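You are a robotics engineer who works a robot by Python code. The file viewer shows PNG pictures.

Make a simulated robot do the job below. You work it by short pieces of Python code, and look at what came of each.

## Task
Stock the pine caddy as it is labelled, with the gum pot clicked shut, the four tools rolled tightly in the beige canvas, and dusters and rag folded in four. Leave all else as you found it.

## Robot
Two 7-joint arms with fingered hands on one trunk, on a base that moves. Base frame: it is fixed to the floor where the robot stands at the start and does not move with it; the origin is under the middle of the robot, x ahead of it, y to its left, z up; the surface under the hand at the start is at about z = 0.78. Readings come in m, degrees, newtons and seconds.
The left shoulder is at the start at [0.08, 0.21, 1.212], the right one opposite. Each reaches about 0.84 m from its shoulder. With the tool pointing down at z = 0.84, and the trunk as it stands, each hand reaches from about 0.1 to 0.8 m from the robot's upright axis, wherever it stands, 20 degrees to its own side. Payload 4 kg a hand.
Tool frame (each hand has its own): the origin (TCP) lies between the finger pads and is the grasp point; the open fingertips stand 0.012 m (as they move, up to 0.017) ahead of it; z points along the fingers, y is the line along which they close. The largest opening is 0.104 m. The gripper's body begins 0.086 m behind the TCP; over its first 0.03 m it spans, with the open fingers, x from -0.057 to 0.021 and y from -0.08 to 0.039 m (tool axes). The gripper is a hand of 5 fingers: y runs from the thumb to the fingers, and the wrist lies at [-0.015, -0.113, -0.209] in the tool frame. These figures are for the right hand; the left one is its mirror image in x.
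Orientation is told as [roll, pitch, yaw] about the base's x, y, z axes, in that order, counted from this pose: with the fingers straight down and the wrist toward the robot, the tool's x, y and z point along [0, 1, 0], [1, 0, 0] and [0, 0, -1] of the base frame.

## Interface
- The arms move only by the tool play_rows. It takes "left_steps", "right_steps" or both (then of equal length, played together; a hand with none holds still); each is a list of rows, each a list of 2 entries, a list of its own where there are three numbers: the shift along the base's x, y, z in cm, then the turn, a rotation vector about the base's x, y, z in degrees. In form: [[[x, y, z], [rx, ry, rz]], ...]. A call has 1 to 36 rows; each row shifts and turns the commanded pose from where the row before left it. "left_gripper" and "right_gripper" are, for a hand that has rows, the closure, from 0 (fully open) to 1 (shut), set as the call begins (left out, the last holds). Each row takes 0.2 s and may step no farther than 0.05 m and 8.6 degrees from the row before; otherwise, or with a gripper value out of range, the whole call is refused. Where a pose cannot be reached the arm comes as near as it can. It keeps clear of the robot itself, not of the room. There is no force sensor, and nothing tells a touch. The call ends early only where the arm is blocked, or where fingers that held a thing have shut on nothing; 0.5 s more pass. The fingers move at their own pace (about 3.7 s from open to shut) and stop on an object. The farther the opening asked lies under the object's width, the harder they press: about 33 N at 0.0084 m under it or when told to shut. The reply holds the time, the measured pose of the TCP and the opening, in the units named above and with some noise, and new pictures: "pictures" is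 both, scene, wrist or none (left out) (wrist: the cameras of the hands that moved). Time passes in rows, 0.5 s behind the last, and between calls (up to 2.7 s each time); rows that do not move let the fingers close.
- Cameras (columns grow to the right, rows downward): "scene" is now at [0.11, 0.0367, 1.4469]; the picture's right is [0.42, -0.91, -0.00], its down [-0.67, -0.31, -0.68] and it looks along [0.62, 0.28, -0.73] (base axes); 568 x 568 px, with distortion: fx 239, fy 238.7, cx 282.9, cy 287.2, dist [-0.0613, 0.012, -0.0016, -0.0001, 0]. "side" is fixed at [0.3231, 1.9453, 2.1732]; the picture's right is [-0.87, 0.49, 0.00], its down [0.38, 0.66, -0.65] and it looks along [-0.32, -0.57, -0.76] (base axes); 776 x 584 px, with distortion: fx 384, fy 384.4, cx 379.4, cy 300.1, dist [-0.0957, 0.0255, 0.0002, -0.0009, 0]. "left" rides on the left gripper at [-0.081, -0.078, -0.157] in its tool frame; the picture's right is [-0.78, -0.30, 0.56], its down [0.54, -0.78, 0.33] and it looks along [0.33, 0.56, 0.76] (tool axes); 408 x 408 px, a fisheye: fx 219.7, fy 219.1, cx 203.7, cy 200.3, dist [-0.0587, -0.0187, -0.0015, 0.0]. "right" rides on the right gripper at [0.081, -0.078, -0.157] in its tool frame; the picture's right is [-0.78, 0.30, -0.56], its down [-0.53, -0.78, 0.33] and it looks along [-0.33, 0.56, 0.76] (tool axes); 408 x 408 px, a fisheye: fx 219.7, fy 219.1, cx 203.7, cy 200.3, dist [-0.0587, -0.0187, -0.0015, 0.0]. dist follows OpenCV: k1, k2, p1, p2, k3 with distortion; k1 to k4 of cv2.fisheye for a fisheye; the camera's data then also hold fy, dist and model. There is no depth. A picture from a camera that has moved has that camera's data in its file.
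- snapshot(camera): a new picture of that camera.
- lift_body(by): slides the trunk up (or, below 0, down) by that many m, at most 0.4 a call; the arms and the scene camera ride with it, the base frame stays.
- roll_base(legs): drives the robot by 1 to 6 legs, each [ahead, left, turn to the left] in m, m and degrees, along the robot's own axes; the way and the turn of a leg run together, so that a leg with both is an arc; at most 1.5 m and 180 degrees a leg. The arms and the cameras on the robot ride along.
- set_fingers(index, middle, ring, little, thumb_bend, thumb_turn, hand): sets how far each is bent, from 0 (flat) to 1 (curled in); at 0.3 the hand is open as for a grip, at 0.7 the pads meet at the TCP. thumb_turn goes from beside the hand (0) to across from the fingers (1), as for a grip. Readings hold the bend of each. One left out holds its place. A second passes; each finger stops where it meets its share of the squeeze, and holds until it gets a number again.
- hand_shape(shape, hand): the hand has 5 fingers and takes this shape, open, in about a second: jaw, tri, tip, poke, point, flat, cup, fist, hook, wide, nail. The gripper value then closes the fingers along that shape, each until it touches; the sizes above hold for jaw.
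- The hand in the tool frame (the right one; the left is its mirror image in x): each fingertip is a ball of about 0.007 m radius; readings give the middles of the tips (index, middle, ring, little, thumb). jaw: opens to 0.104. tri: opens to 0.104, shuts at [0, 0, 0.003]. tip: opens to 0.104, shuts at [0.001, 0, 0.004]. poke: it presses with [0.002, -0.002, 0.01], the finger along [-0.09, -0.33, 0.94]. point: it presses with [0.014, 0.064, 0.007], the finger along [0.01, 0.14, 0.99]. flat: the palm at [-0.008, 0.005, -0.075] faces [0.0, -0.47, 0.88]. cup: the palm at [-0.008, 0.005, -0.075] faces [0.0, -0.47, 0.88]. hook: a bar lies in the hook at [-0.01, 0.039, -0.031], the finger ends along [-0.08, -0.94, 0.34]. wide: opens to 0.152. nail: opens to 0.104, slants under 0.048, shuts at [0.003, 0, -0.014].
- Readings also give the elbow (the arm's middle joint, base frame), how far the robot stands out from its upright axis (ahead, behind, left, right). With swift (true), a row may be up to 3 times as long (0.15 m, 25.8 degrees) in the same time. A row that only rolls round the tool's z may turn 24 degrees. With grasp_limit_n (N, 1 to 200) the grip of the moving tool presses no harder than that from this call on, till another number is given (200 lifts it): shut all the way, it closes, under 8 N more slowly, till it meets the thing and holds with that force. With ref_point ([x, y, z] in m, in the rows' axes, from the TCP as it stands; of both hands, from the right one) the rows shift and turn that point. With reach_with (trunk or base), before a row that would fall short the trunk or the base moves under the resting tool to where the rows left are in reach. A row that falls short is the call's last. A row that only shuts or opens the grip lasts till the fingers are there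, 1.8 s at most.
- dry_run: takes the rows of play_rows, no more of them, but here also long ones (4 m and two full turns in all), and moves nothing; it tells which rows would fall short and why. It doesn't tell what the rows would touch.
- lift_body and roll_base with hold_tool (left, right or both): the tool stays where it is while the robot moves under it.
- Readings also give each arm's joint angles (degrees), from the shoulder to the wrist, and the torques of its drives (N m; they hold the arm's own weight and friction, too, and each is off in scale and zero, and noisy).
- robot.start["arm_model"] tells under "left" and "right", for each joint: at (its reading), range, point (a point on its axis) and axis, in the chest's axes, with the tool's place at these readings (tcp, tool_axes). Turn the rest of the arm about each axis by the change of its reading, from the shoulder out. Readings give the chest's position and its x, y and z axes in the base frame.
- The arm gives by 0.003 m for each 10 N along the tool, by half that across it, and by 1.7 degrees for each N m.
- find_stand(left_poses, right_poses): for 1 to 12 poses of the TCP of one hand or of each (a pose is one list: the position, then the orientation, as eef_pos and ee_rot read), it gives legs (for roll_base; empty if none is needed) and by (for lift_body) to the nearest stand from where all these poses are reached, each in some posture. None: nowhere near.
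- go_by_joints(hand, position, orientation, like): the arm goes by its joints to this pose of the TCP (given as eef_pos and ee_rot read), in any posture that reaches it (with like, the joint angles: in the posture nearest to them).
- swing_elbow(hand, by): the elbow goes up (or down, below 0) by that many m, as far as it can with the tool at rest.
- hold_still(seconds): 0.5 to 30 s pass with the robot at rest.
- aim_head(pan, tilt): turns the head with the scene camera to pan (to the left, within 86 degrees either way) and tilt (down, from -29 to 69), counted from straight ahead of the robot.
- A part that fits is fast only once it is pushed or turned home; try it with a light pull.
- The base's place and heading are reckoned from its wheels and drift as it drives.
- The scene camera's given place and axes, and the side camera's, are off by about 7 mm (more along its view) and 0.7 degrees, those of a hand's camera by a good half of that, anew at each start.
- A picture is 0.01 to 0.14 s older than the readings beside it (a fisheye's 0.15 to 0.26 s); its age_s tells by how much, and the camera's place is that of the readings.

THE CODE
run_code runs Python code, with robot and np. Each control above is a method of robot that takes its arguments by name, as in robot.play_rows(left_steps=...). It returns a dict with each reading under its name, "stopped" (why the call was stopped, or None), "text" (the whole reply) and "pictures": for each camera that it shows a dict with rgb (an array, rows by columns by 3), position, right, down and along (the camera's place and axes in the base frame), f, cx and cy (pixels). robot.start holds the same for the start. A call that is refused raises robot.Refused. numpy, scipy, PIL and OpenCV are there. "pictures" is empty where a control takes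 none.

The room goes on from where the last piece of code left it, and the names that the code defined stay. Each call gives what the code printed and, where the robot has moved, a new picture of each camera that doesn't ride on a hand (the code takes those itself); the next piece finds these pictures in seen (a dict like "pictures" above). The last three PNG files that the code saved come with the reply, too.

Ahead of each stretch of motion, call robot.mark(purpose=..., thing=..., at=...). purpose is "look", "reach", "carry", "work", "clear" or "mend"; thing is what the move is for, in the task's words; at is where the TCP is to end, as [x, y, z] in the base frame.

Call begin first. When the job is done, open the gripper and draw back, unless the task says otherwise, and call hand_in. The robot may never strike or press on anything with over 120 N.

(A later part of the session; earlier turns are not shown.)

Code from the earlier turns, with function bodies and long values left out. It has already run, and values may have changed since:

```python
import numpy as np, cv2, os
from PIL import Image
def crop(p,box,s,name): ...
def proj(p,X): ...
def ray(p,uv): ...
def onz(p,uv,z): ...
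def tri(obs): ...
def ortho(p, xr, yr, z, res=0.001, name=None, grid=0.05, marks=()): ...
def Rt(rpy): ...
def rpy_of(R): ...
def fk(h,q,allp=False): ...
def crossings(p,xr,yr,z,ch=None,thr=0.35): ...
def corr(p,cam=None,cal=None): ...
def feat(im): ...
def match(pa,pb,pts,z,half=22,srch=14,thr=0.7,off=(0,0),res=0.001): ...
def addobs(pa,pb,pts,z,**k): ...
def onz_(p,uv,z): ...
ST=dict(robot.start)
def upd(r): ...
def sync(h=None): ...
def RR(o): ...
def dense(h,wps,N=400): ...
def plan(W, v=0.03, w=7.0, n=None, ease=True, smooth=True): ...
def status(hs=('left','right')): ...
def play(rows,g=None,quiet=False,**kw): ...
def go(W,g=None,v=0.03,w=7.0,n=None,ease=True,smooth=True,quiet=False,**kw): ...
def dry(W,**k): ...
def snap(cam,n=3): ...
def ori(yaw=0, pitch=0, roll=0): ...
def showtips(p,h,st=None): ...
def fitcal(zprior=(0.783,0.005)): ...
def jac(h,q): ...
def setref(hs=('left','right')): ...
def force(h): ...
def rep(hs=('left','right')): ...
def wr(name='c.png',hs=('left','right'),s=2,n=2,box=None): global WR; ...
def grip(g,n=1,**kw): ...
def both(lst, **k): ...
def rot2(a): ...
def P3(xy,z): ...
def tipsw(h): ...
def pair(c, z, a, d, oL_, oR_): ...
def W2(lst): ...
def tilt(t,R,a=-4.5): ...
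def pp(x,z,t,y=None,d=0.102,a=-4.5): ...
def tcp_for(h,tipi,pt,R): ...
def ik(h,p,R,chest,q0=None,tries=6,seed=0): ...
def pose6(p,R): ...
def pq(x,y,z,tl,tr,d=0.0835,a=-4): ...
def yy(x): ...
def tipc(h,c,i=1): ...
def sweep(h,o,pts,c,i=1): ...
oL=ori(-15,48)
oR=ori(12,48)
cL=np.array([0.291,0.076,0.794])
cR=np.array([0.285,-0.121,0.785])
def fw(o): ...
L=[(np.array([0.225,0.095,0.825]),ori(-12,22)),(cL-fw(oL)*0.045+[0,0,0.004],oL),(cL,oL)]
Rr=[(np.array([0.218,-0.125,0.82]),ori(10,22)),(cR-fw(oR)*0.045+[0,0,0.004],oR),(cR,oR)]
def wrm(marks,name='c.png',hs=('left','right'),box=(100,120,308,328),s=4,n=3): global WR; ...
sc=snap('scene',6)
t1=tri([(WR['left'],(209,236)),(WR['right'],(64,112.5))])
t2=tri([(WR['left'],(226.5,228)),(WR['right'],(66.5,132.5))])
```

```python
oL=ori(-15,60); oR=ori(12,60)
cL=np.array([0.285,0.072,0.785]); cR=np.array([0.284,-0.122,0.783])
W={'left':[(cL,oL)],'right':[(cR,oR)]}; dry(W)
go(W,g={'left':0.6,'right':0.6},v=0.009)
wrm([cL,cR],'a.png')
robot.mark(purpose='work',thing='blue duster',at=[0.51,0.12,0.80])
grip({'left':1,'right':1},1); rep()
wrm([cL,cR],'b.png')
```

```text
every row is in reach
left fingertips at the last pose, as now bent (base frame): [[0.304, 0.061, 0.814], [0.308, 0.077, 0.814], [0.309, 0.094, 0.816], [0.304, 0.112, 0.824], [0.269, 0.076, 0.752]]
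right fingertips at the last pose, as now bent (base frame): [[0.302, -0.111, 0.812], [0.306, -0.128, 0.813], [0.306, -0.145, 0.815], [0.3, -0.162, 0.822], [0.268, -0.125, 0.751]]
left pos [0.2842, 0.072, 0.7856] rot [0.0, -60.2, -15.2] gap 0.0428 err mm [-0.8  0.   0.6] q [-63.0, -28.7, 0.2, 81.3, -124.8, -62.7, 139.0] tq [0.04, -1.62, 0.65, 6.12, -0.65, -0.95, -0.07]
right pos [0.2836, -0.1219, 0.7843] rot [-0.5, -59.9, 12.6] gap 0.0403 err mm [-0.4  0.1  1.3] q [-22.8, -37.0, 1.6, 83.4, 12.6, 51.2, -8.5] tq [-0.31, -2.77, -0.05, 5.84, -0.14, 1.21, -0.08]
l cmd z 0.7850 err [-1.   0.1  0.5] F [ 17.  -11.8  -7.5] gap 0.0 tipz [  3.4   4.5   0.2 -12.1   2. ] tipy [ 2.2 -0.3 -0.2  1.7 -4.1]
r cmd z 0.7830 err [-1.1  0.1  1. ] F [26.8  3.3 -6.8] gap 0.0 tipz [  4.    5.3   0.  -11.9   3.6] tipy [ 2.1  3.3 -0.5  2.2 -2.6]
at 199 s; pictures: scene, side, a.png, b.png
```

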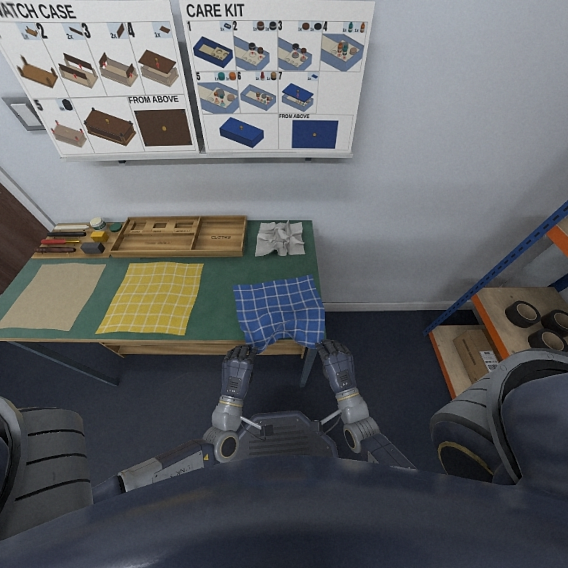

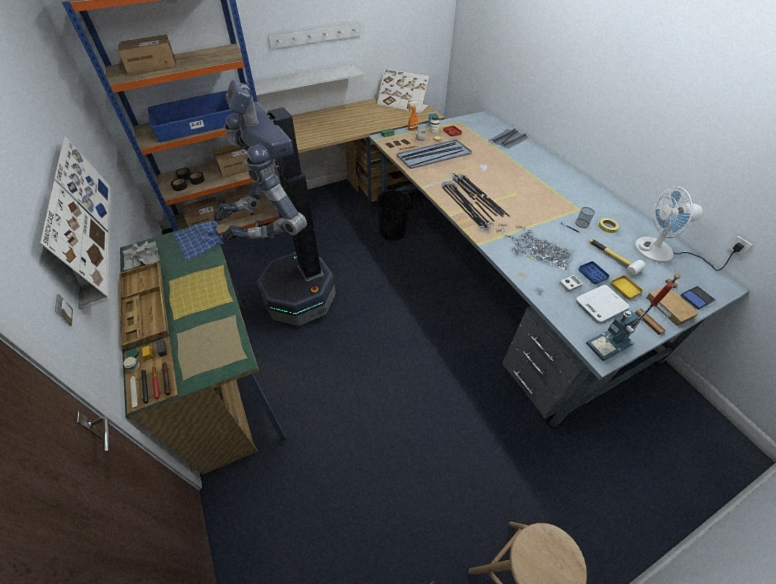

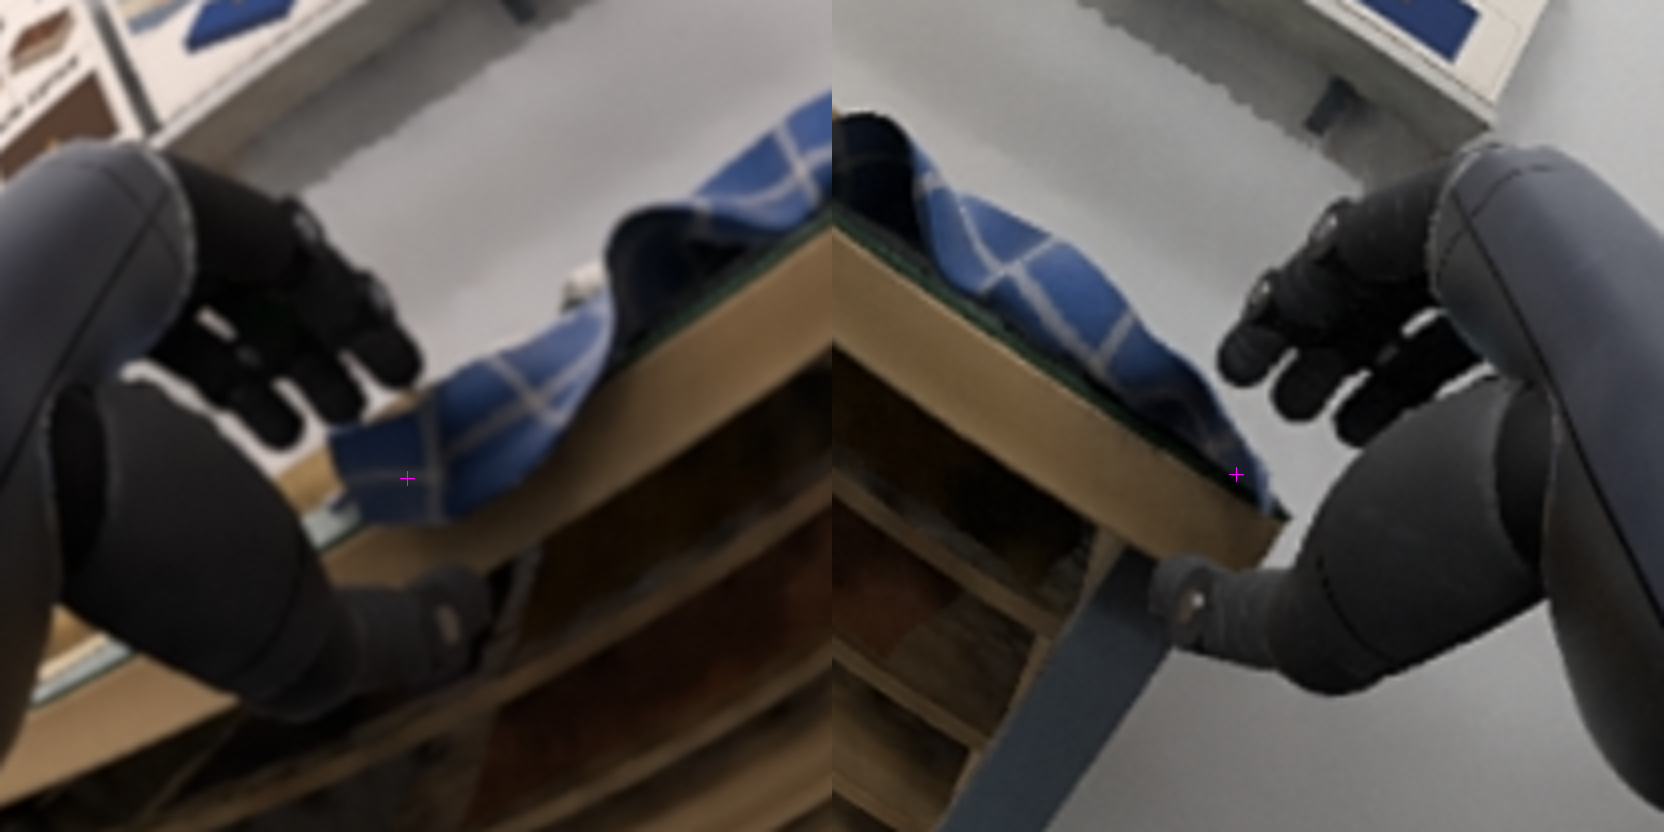

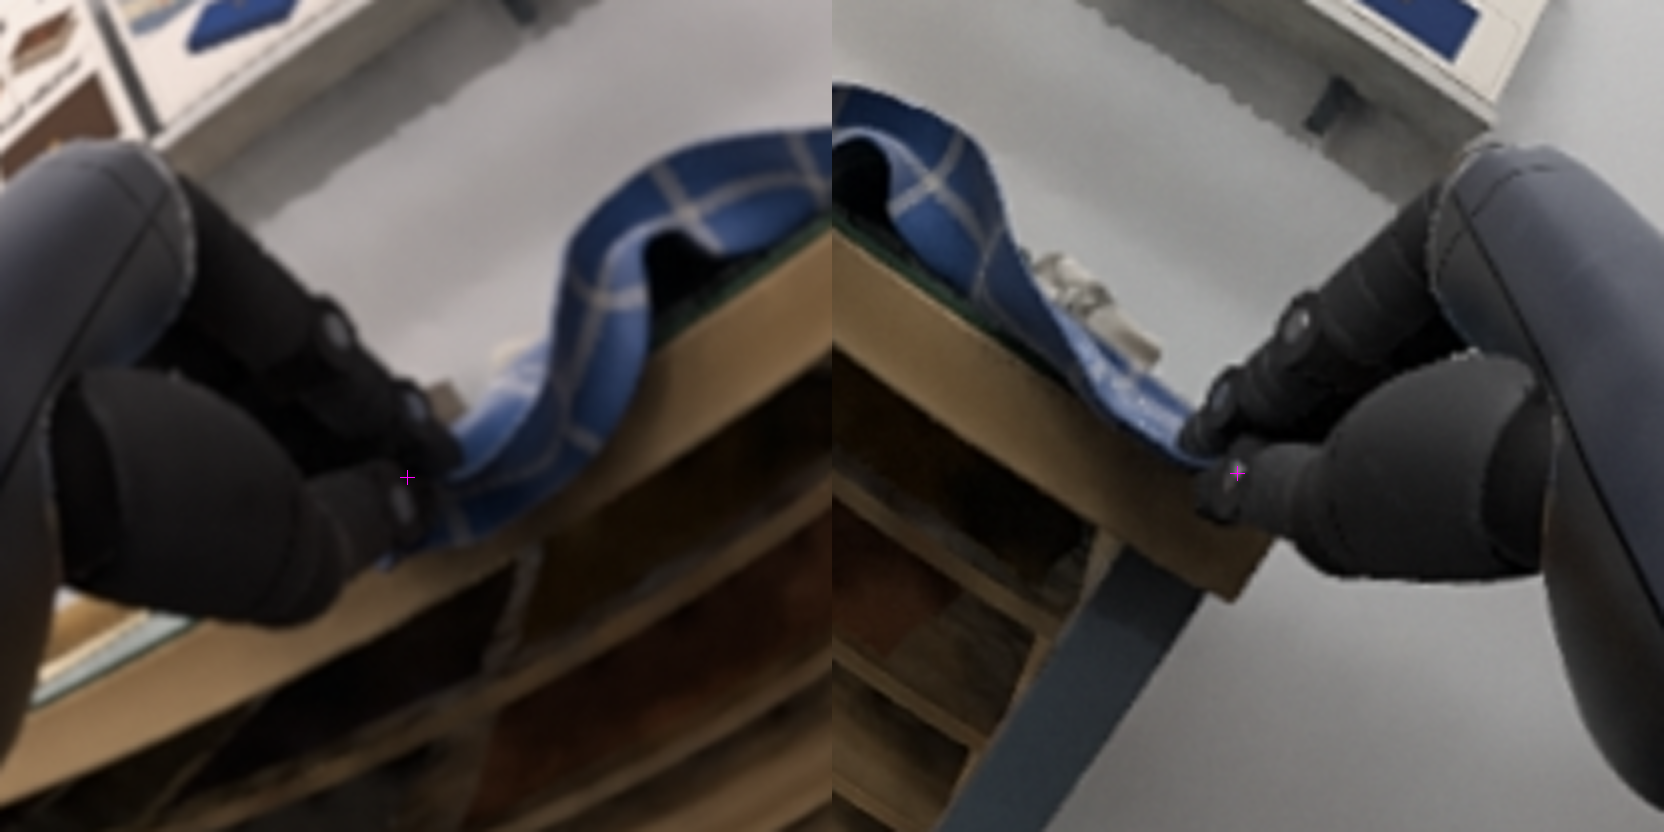

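```python
def pf(x,y,z,p,d=0.123,a=-4,toe=6): return pair((x,y),z,a,d,ori(a-toe,p),ori(a+toe,p))
W=W2([pair((0.275,-0.025),0.81,0,0.115,ori(-10,58),ori(8,58)),pf(0.29,-0.03,0.88,52,d=0.121,a=-2),pf(0.33,-0.035,0.98,50),pf(0.375,-0.041,1.075,50)])
dry(W)
robot.mark(purpose='work',thing='blue duster',at=[0.385,0.08,1.075])
go({h:W[h][:1] for h in W},v=0.01,quiet=True); wr('b.png')
go({h:W[h][1:] for h in W},v=0.02)
wr()
sd=snap('side',3); crop(sd,(140,150,260,280),7,'a.png')
```

```text
right hand would fall short: row 8 (row 8: the arm would meet the robot's body; short by 0.006 m and 0.0 degrees; the last pose is in reach with the trunk moved by 0.05 m; with reach_with the robot looks for a place from which the rows are in reach)
left fingertips at the last pose, as now bent (base frame): [[0.386, 0.074, 1.074], [0.388, 0.093, 1.072], [0.388, 0.108, 1.075], [0.383, 0.126, 1.084], [0.383, 0.084, 1.071]]
right fingertips at the last pose, as now bent (base frame): [[0.37, -0.156, 1.075], [0.372, -0.174, 1.075], [0.366, -0.191, 1.076], [0.359, -0.206, 1.085], [0.366, -0.164, 1.071]]
left pos [0.3834, 0.082, 1.0755] rot [0.1, -50.1, -10.1] gap 0.0 err mm [-0.2  0.3  0.5] q [-48.0, -6.4, 14.0, 136.0, -32.1, -48.3, 25.6] tq [-0.02, 2.07, 0.33, 5.25, -0.5, 1.32, 0.02]
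right pos [0.3634, -0.1631, 1.0698] rot [0.0, -50.1, 2.0] gap 0.0 err mm [-3.   0.6 -5.2] q [21.7, -24.4, -19.5, 144.4, 8.6, -35.0, -15.3] tq [-0.27, -0.31, -0.46, 5.9, 0.14, 1.4, -0.11]
at 207 s; pictures: scene, side, b.png, c.png, a.png
```

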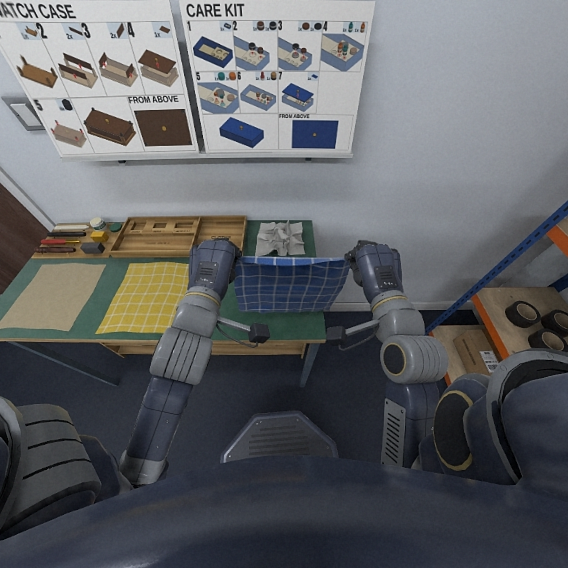

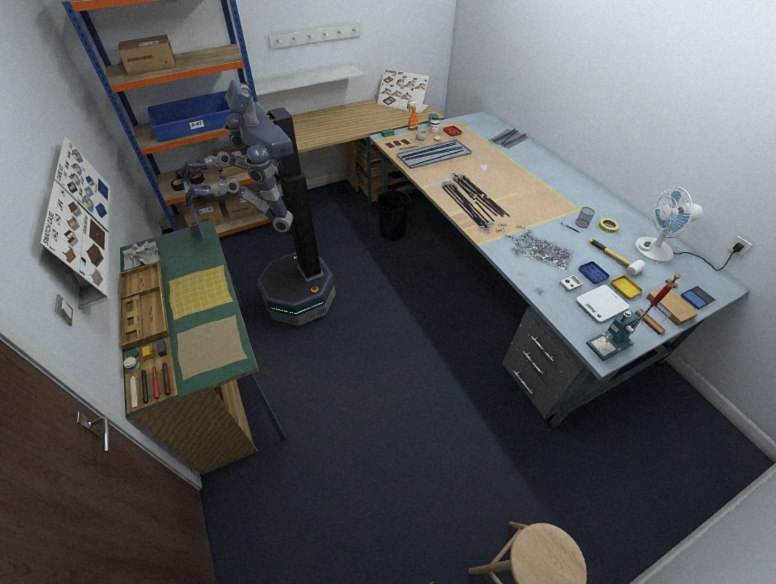

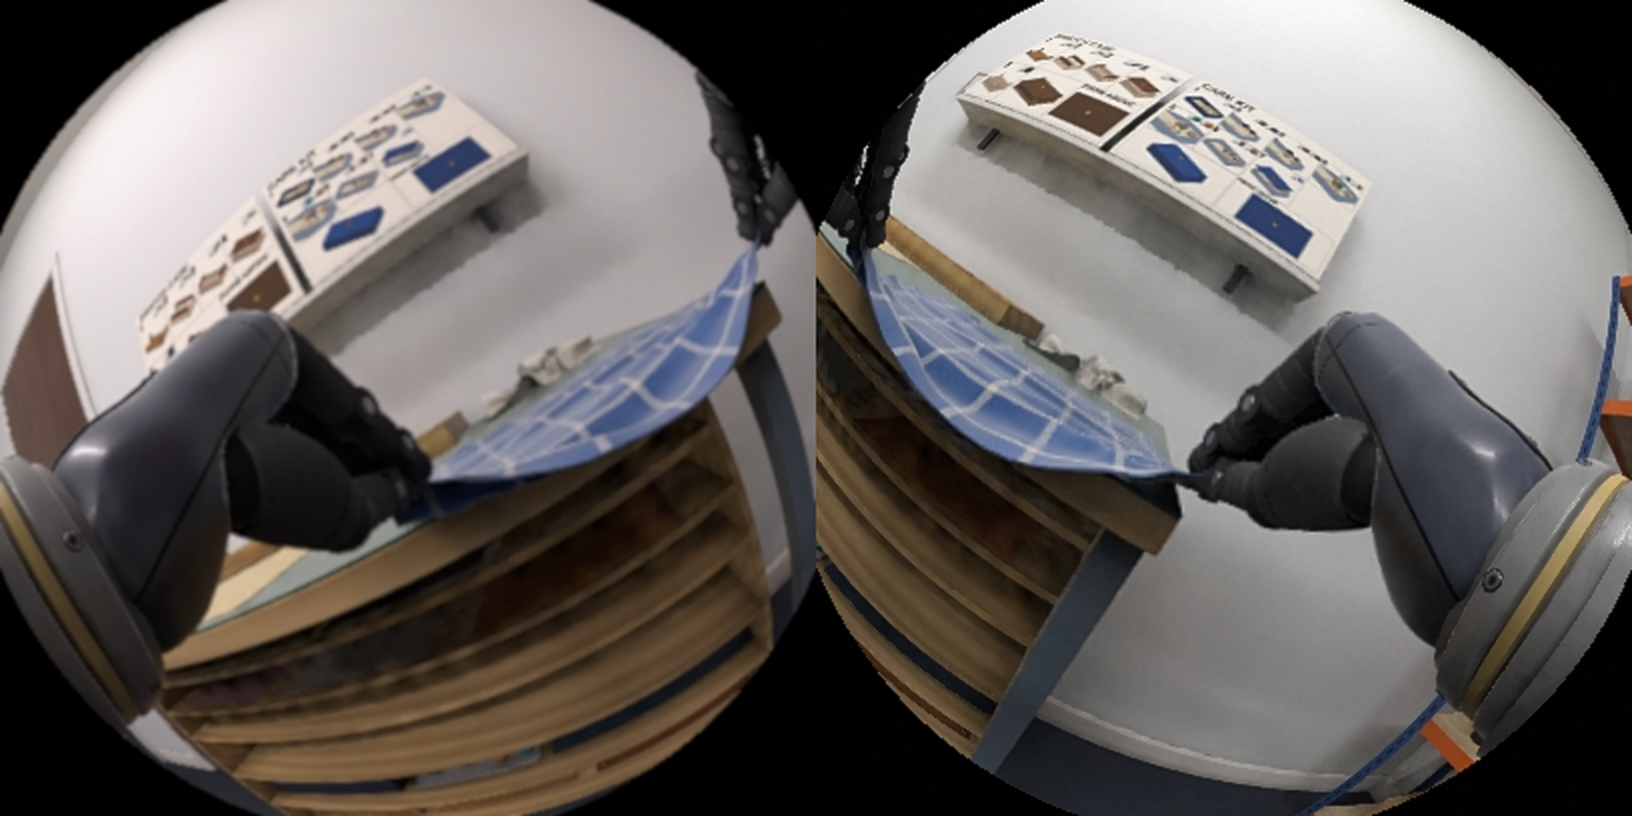

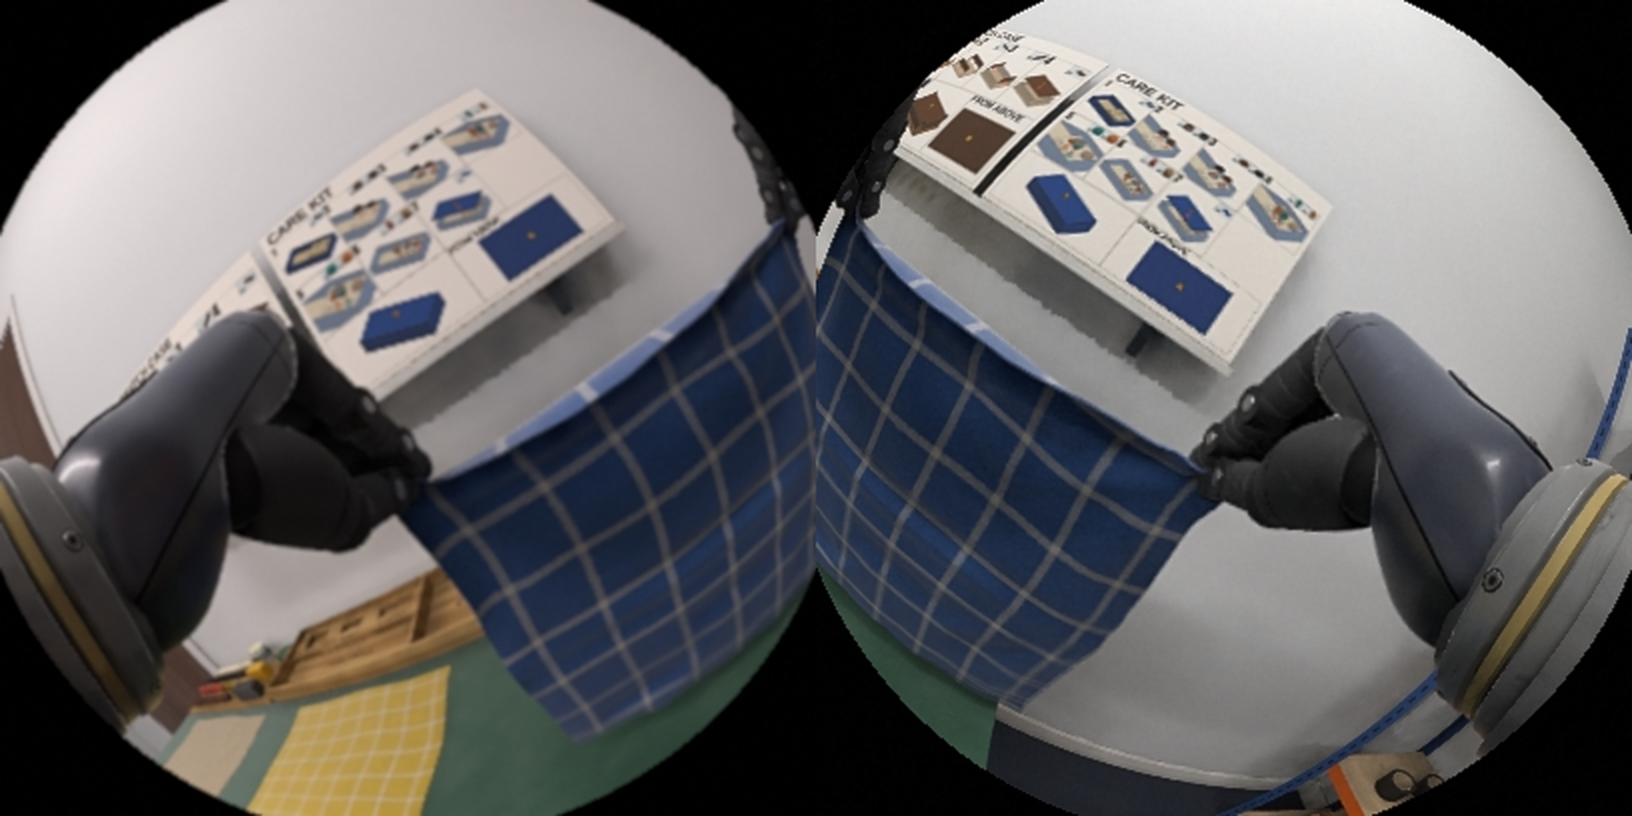

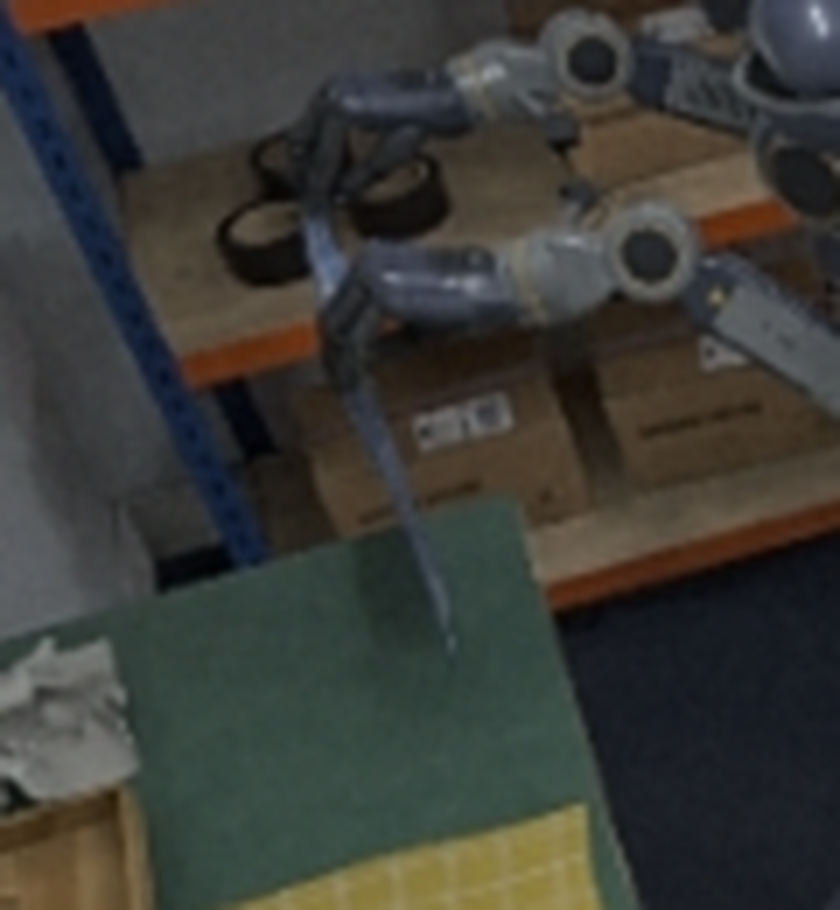

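```python
sync('right')
def yc(x): return -0.043-(x-0.375)*0.068
W=W2([pf(x,yc(x),z,p) for x,z,p in [(0.385,1.052,45),(0.42,1.032,42),(0.47,0.988,38),(0.525,0.93,35)]])
dry(W)
robot.mark(purpose='work',thing='blue duster',at=[0.533,0.07,0.93])
go(W,v=0.015)
wr()
sc=snap('scene',4)
Image.fromarray(np.hstack([ortho(WR['left'],(0.30,0.58),(-0.22,0.14),0.784,0.0006),ortho(WR['right'],(0.30,0.58),(-0.22,0.14),0.784,0.0006),ortho(sc,(0.30,0.58),(-0.22,0.14),0.784,0.0006)])).save('a.png')
```

```text
every row is in reach
left fingertips at the last pose, as now bent (base frame): [[0.536, 0.062, 0.928], [0.539, 0.081, 0.926], [0.538, 0.096, 0.93], [0.535, 0.113, 0.941], [0.532, 0.072, 0.927]]
right fingertips at the last pose, as now bent (base frame): [[0.52, -0.169, 0.929], [0.521, -0.187, 0.928], [0.517, -0.204, 0.93], [0.512, -0.219, 0.941], [0.515, -0.177, 0.926]]
left pos [0.5336, 0.0698, 0.9296] rot [0.1, -34.9, -10.2] gap 0.0 err mm [ 0.   0.3 -0.4] q [-36.2, 14.3, 20.2, 96.6, -11.8, -38.2, 6.5] tq [0.23, 7.67, 0.07, 6.6, -0.14, 1.29, -0.04]
right pos [0.5156, -0.1759, 0.9303] rot [-0.1, -34.8, 1.9] gap 0.0 err mm [-0.8  0.   0.3] q [23.1, 6.1, -23.4, 105.6, 3.0, -39.2, -0.5] tq [-0.15, 5.81, 0.38, 6.36, -0.18, 1.22, -0.05]
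at 212 s; pictures: scene, side, c.png, a.png
```

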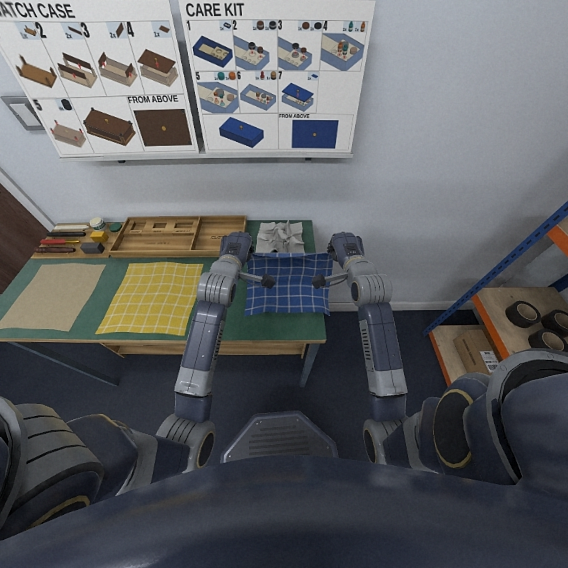

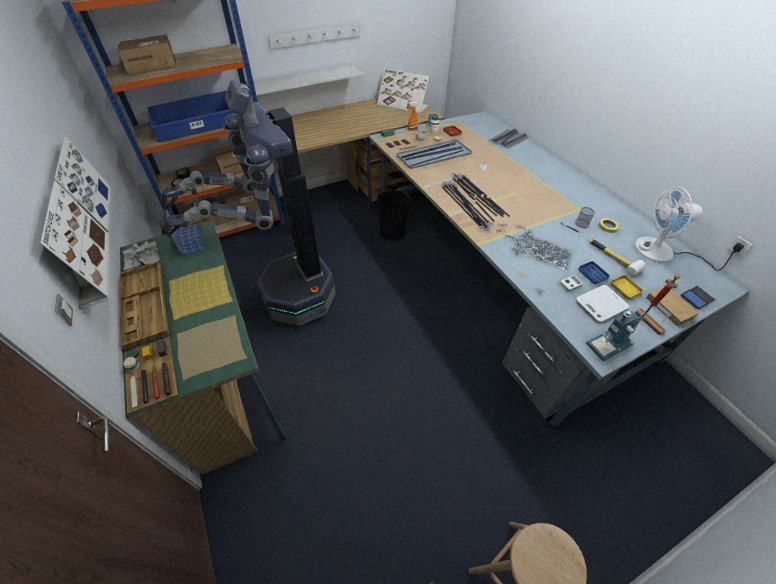

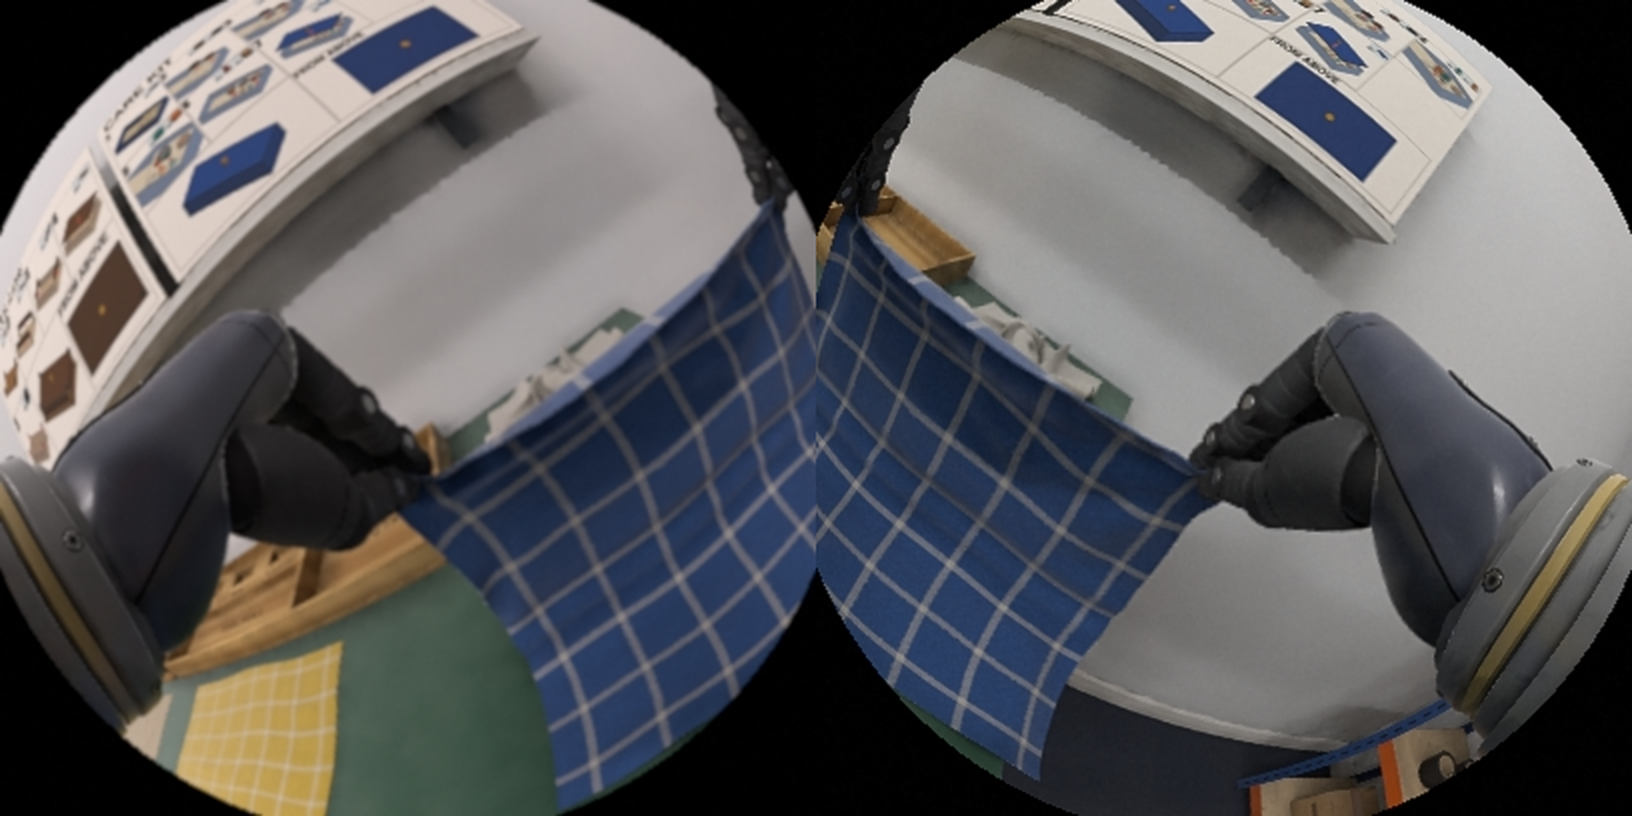

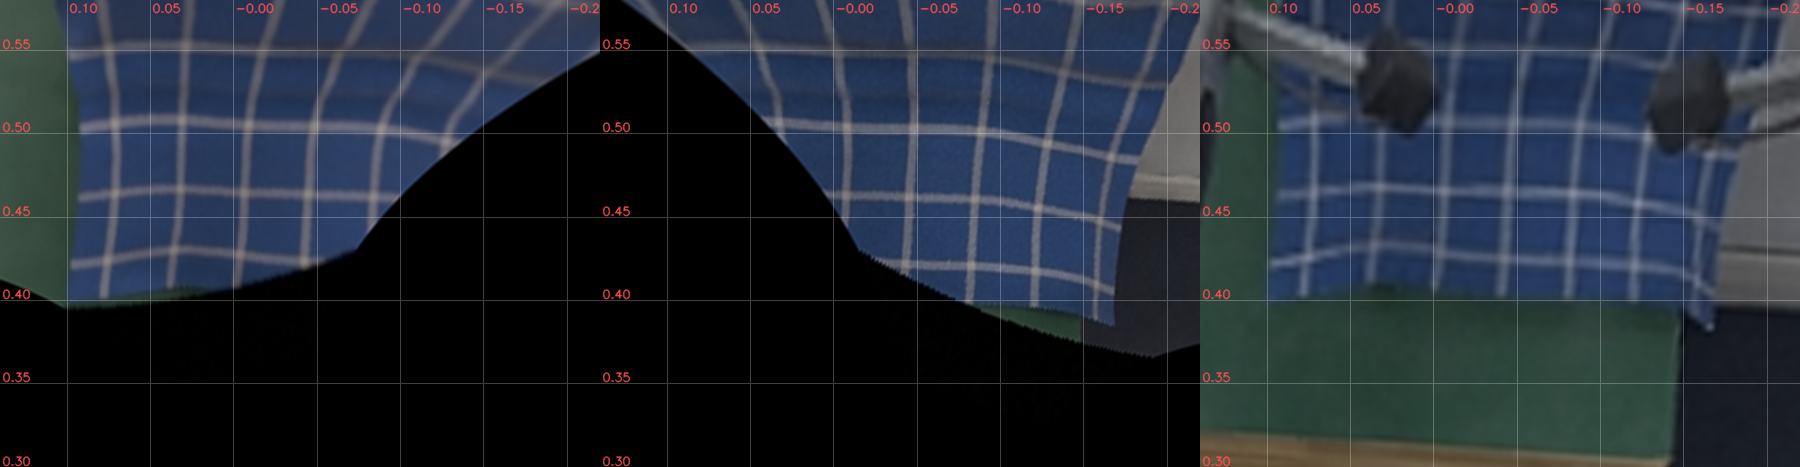

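```python
W=W2([pf(0.515,yc(0.515),0.895,35),pf(0.465,yc(0.465)+0.001,0.845,35,a=-3),pf(0.412,-0.0425,0.804,35,a=-2.3)])
dry(W)
robot.mark(purpose='work',thing='blue duster',at=[0.417,0.081,0.804])
go(W,v=0.013)
wr()
sc=snap('scene',4)
Image.fromarray(np.hstack([ortho(WR['left'],(0.33,0.58),(-0.22,0.14),0.788,0.0006),ortho(WR['right'],(0.33,0.58),(-0.22,0.14),0.788,0.0006),ortho(sc,(0.33,0.58),(-0.22,0.14),0.788,0.0006)])).save('a.png')
```

```text
every row is in reach
left fingertips at the last pose, as now bent (base frame): [[0.421, 0.073, 0.803], [0.424, 0.092, 0.801], [0.42, 0.107, 0.804], [0.417, 0.124, 0.815], [0.416, 0.083, 0.802]]
right fingertips at the last pose, as now bent (base frame): [[0.411, -0.158, 0.803], [0.413, -0.176, 0.802], [0.408, -0.194, 0.804], [0.404, -0.209, 0.815], [0.406, -0.167, 0.801]]
left pos [0.4162, 0.0812, 0.8039] rot [-0.1, -34.9, -8.2] gap 0.0 err mm [-0.7  0.8 -0.1] q [-43.8, -13.0, 12.2, 96.5, -57.3, -25.3, 65.1] tq [0.27, 3.02, 1.06, 6.92, -0.47, 0.36, -0.09]
right pos [0.4061, -0.1658, 0.8045] rot [0.1, -34.9, 3.4] gap 0.0 err mm [-1.  -0.4  0.5] q [10.6, -21.0, -6.4, 101.9, 34.7, -11.5, -38.7] tq [0.33, 1.92, -0.16, 6.95, 0.03, 1.07, -0.11]
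at 217 s; pictures: scene, side, c.png, a.png
```

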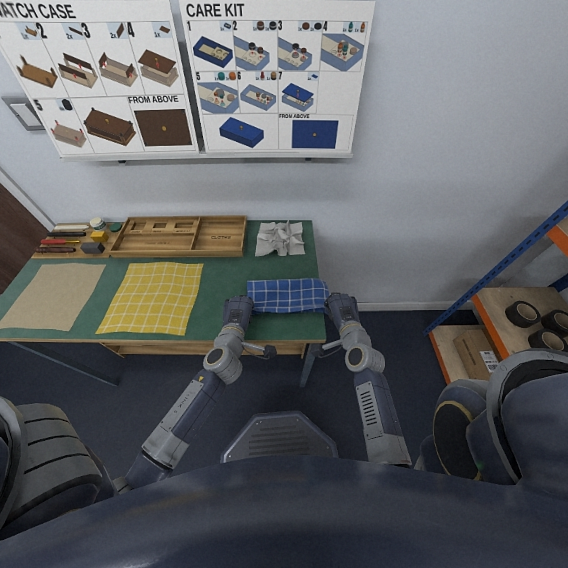

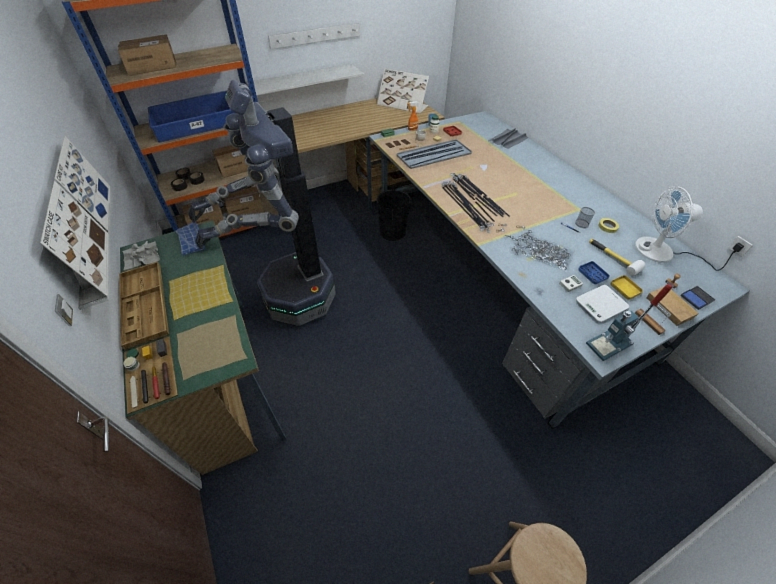

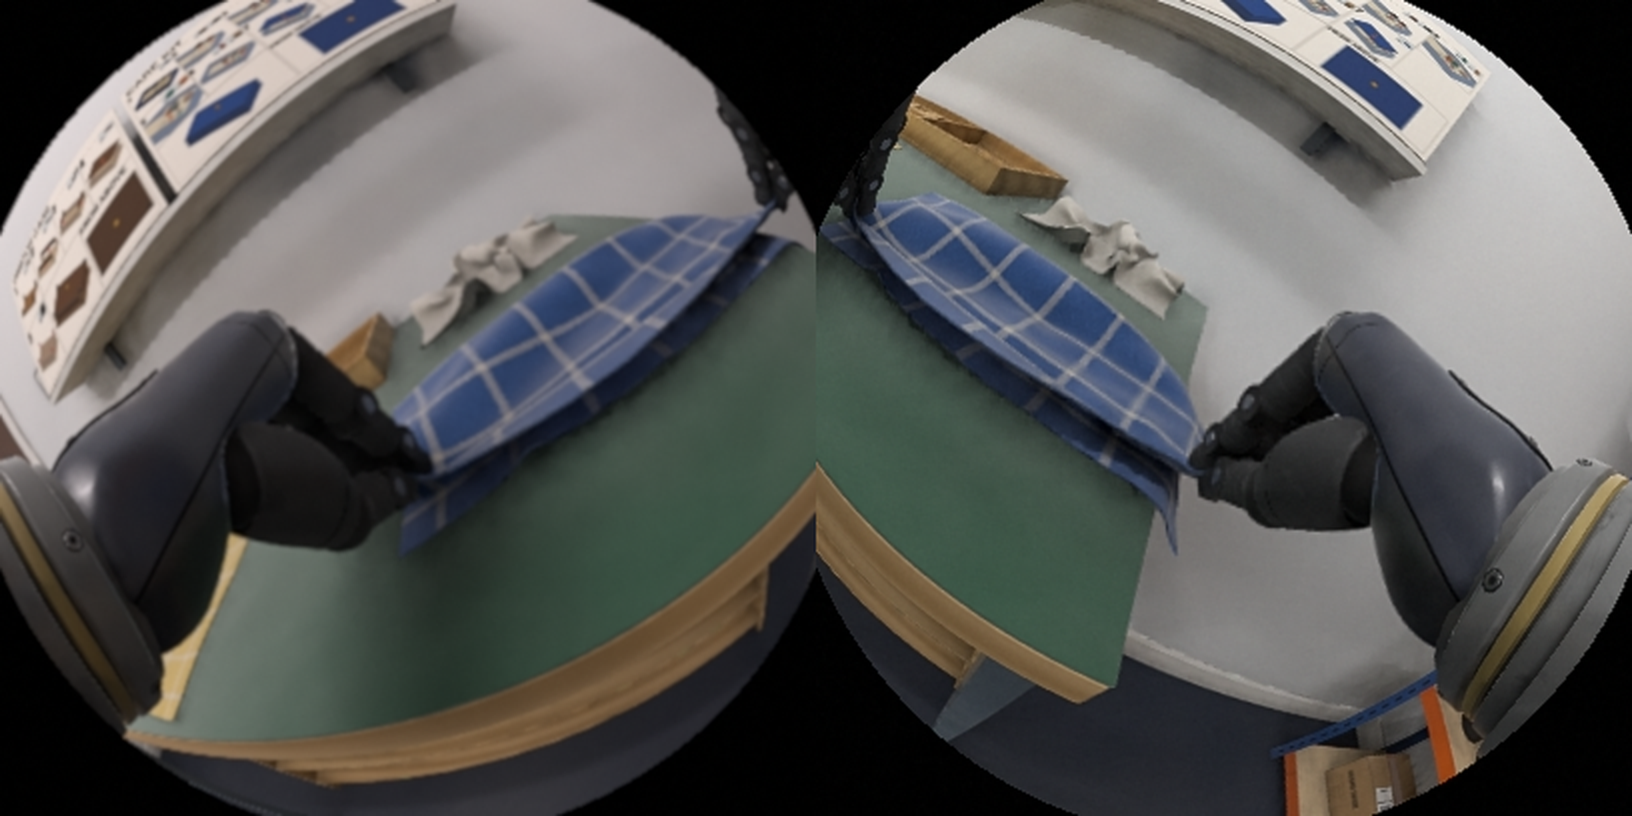

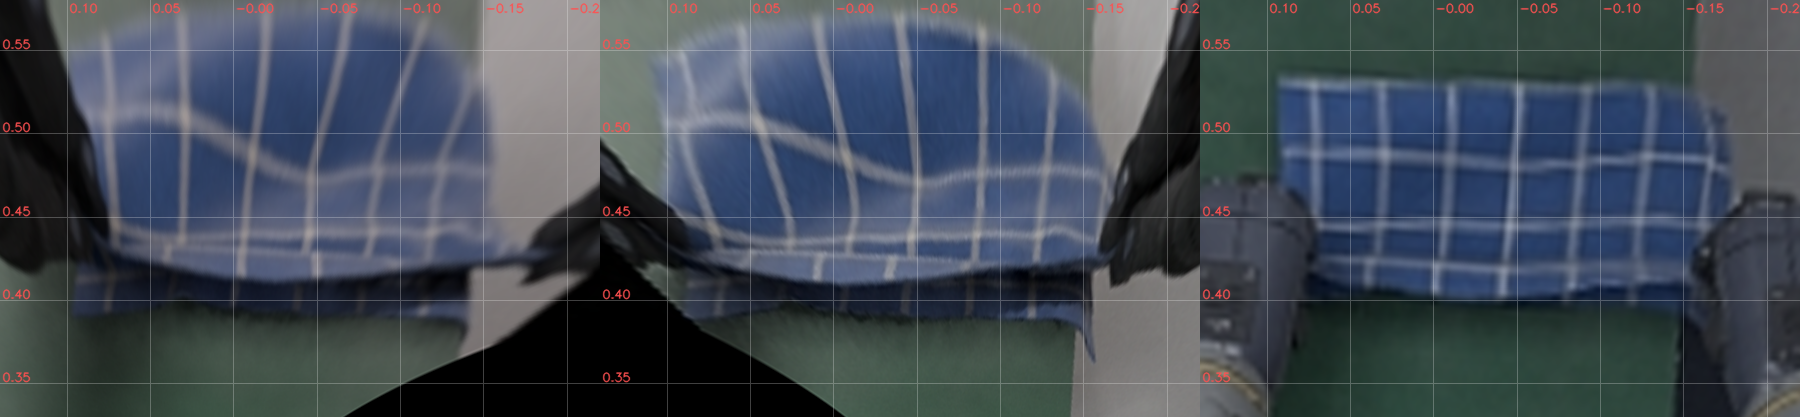

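```python
status()
```

```text
left pos [0.4162, 0.0812, 0.8039] rot [-0.1, -34.9, -8.2] gap 0.0 err mm [-0.7  0.8 -0.1] q [-43.8, -13.0, 12.2, 96.5, -57.3, -25.3, 65.1] tq [0.27, 3.02, 1.06, 6.92, -0.47, 0.36, -0.09]
right pos [0.4061, -0.1658, 0.8045] rot [0.1, -34.9, 3.4] gap 0.0 err mm [-1.  -0.4  0.5] q [10.6, -21.0, -6.4, 101.9, 34.7, -11.5, -38.7] tq [0.33, 1.92, -0.16, 6.95, 0.03, 1.07, -0.11]
at 217 s; pictures: none, as the robot has not moved
```

```python
sc=snap('scene',3); sd=snap('side',3)
crop(sc,(0,0,568,568),2,'a.png')
crop(sd,(200,50,620,400),3,'b.png')
wr('c.png')
print(ST['text'])
```

```text
time_s: 0.0
left_eef_pos: [0.2584, 0.3417, 0.9305]
left_ee_rot: [0.0, 0.1, 0.1]
left_finger_gap: 0.1037
left_shape: jaw
left_bend: [0.3, 0.3, 0.3, 0.3, 0.3, 0.97]
left_fingertips: [[-0.0055, 0.0582, 0.0027], [0.0112, 0.0586, 0.0041], [0.028, 0.06, -0.0004], [0.0432, 0.0574, -0.0198], [0.0, -0.0594, 0.001]]
left_joint angles: [-15.5, -17.5, 74.8, 138.7, 47.5, -101.7, -31.4]
left_joint torques: [-0.11, -1.26, 1.04, 4.13, 0.46, 0.78, -0.01]
left_elbow: [-0.017, 0.217, 0.927]
right_eef_pos: [0.5311, 0.0225, 0.9995]
right_ee_rot: [-0.1, 0.1, 0.0]
right_finger_gap: 0.1037
right_shape: jaw
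right_bend: [0.3, 0.3, 0.3, 0.3, 0.3, 0.97]
right_fingertips: [[0.0061, 0.057, 0.0031], [-0.011, 0.0579, 0.0039], [-0.028, 0.0587, -0.0006], [-0.0433, 0.0565, -0.0186], [-0.0003, -0.0594, 0.003]]
right_joint angles: [-5.5, 53.0, -41.0, 89.1, 8.2, -103.4, 45.8]
right_joint torques: [-0.18, 12.83, 2.69, 3.78, -0.59, 0.61, -0.08]
right_elbow: [0.311, -0.201, 1.02]
trunk travel left (down, up): [-0.587, 0.253]
robot x, y, heading: [0.0007, 0.002, -0.0]
stands out: [0.61, 0.27, 0.4, 0.28]
chest position: [0.0022, 0.0009, 1.2119]
chest axes: [[1.0, 0.0, -0.0018], [0.0, 1.0, -0.0007], [0.0018, 0.0007, 1.0]]
head pan, tilt: [24.7, 47.0]
at 217 s; pictures: a.png, b.png, c.png
```

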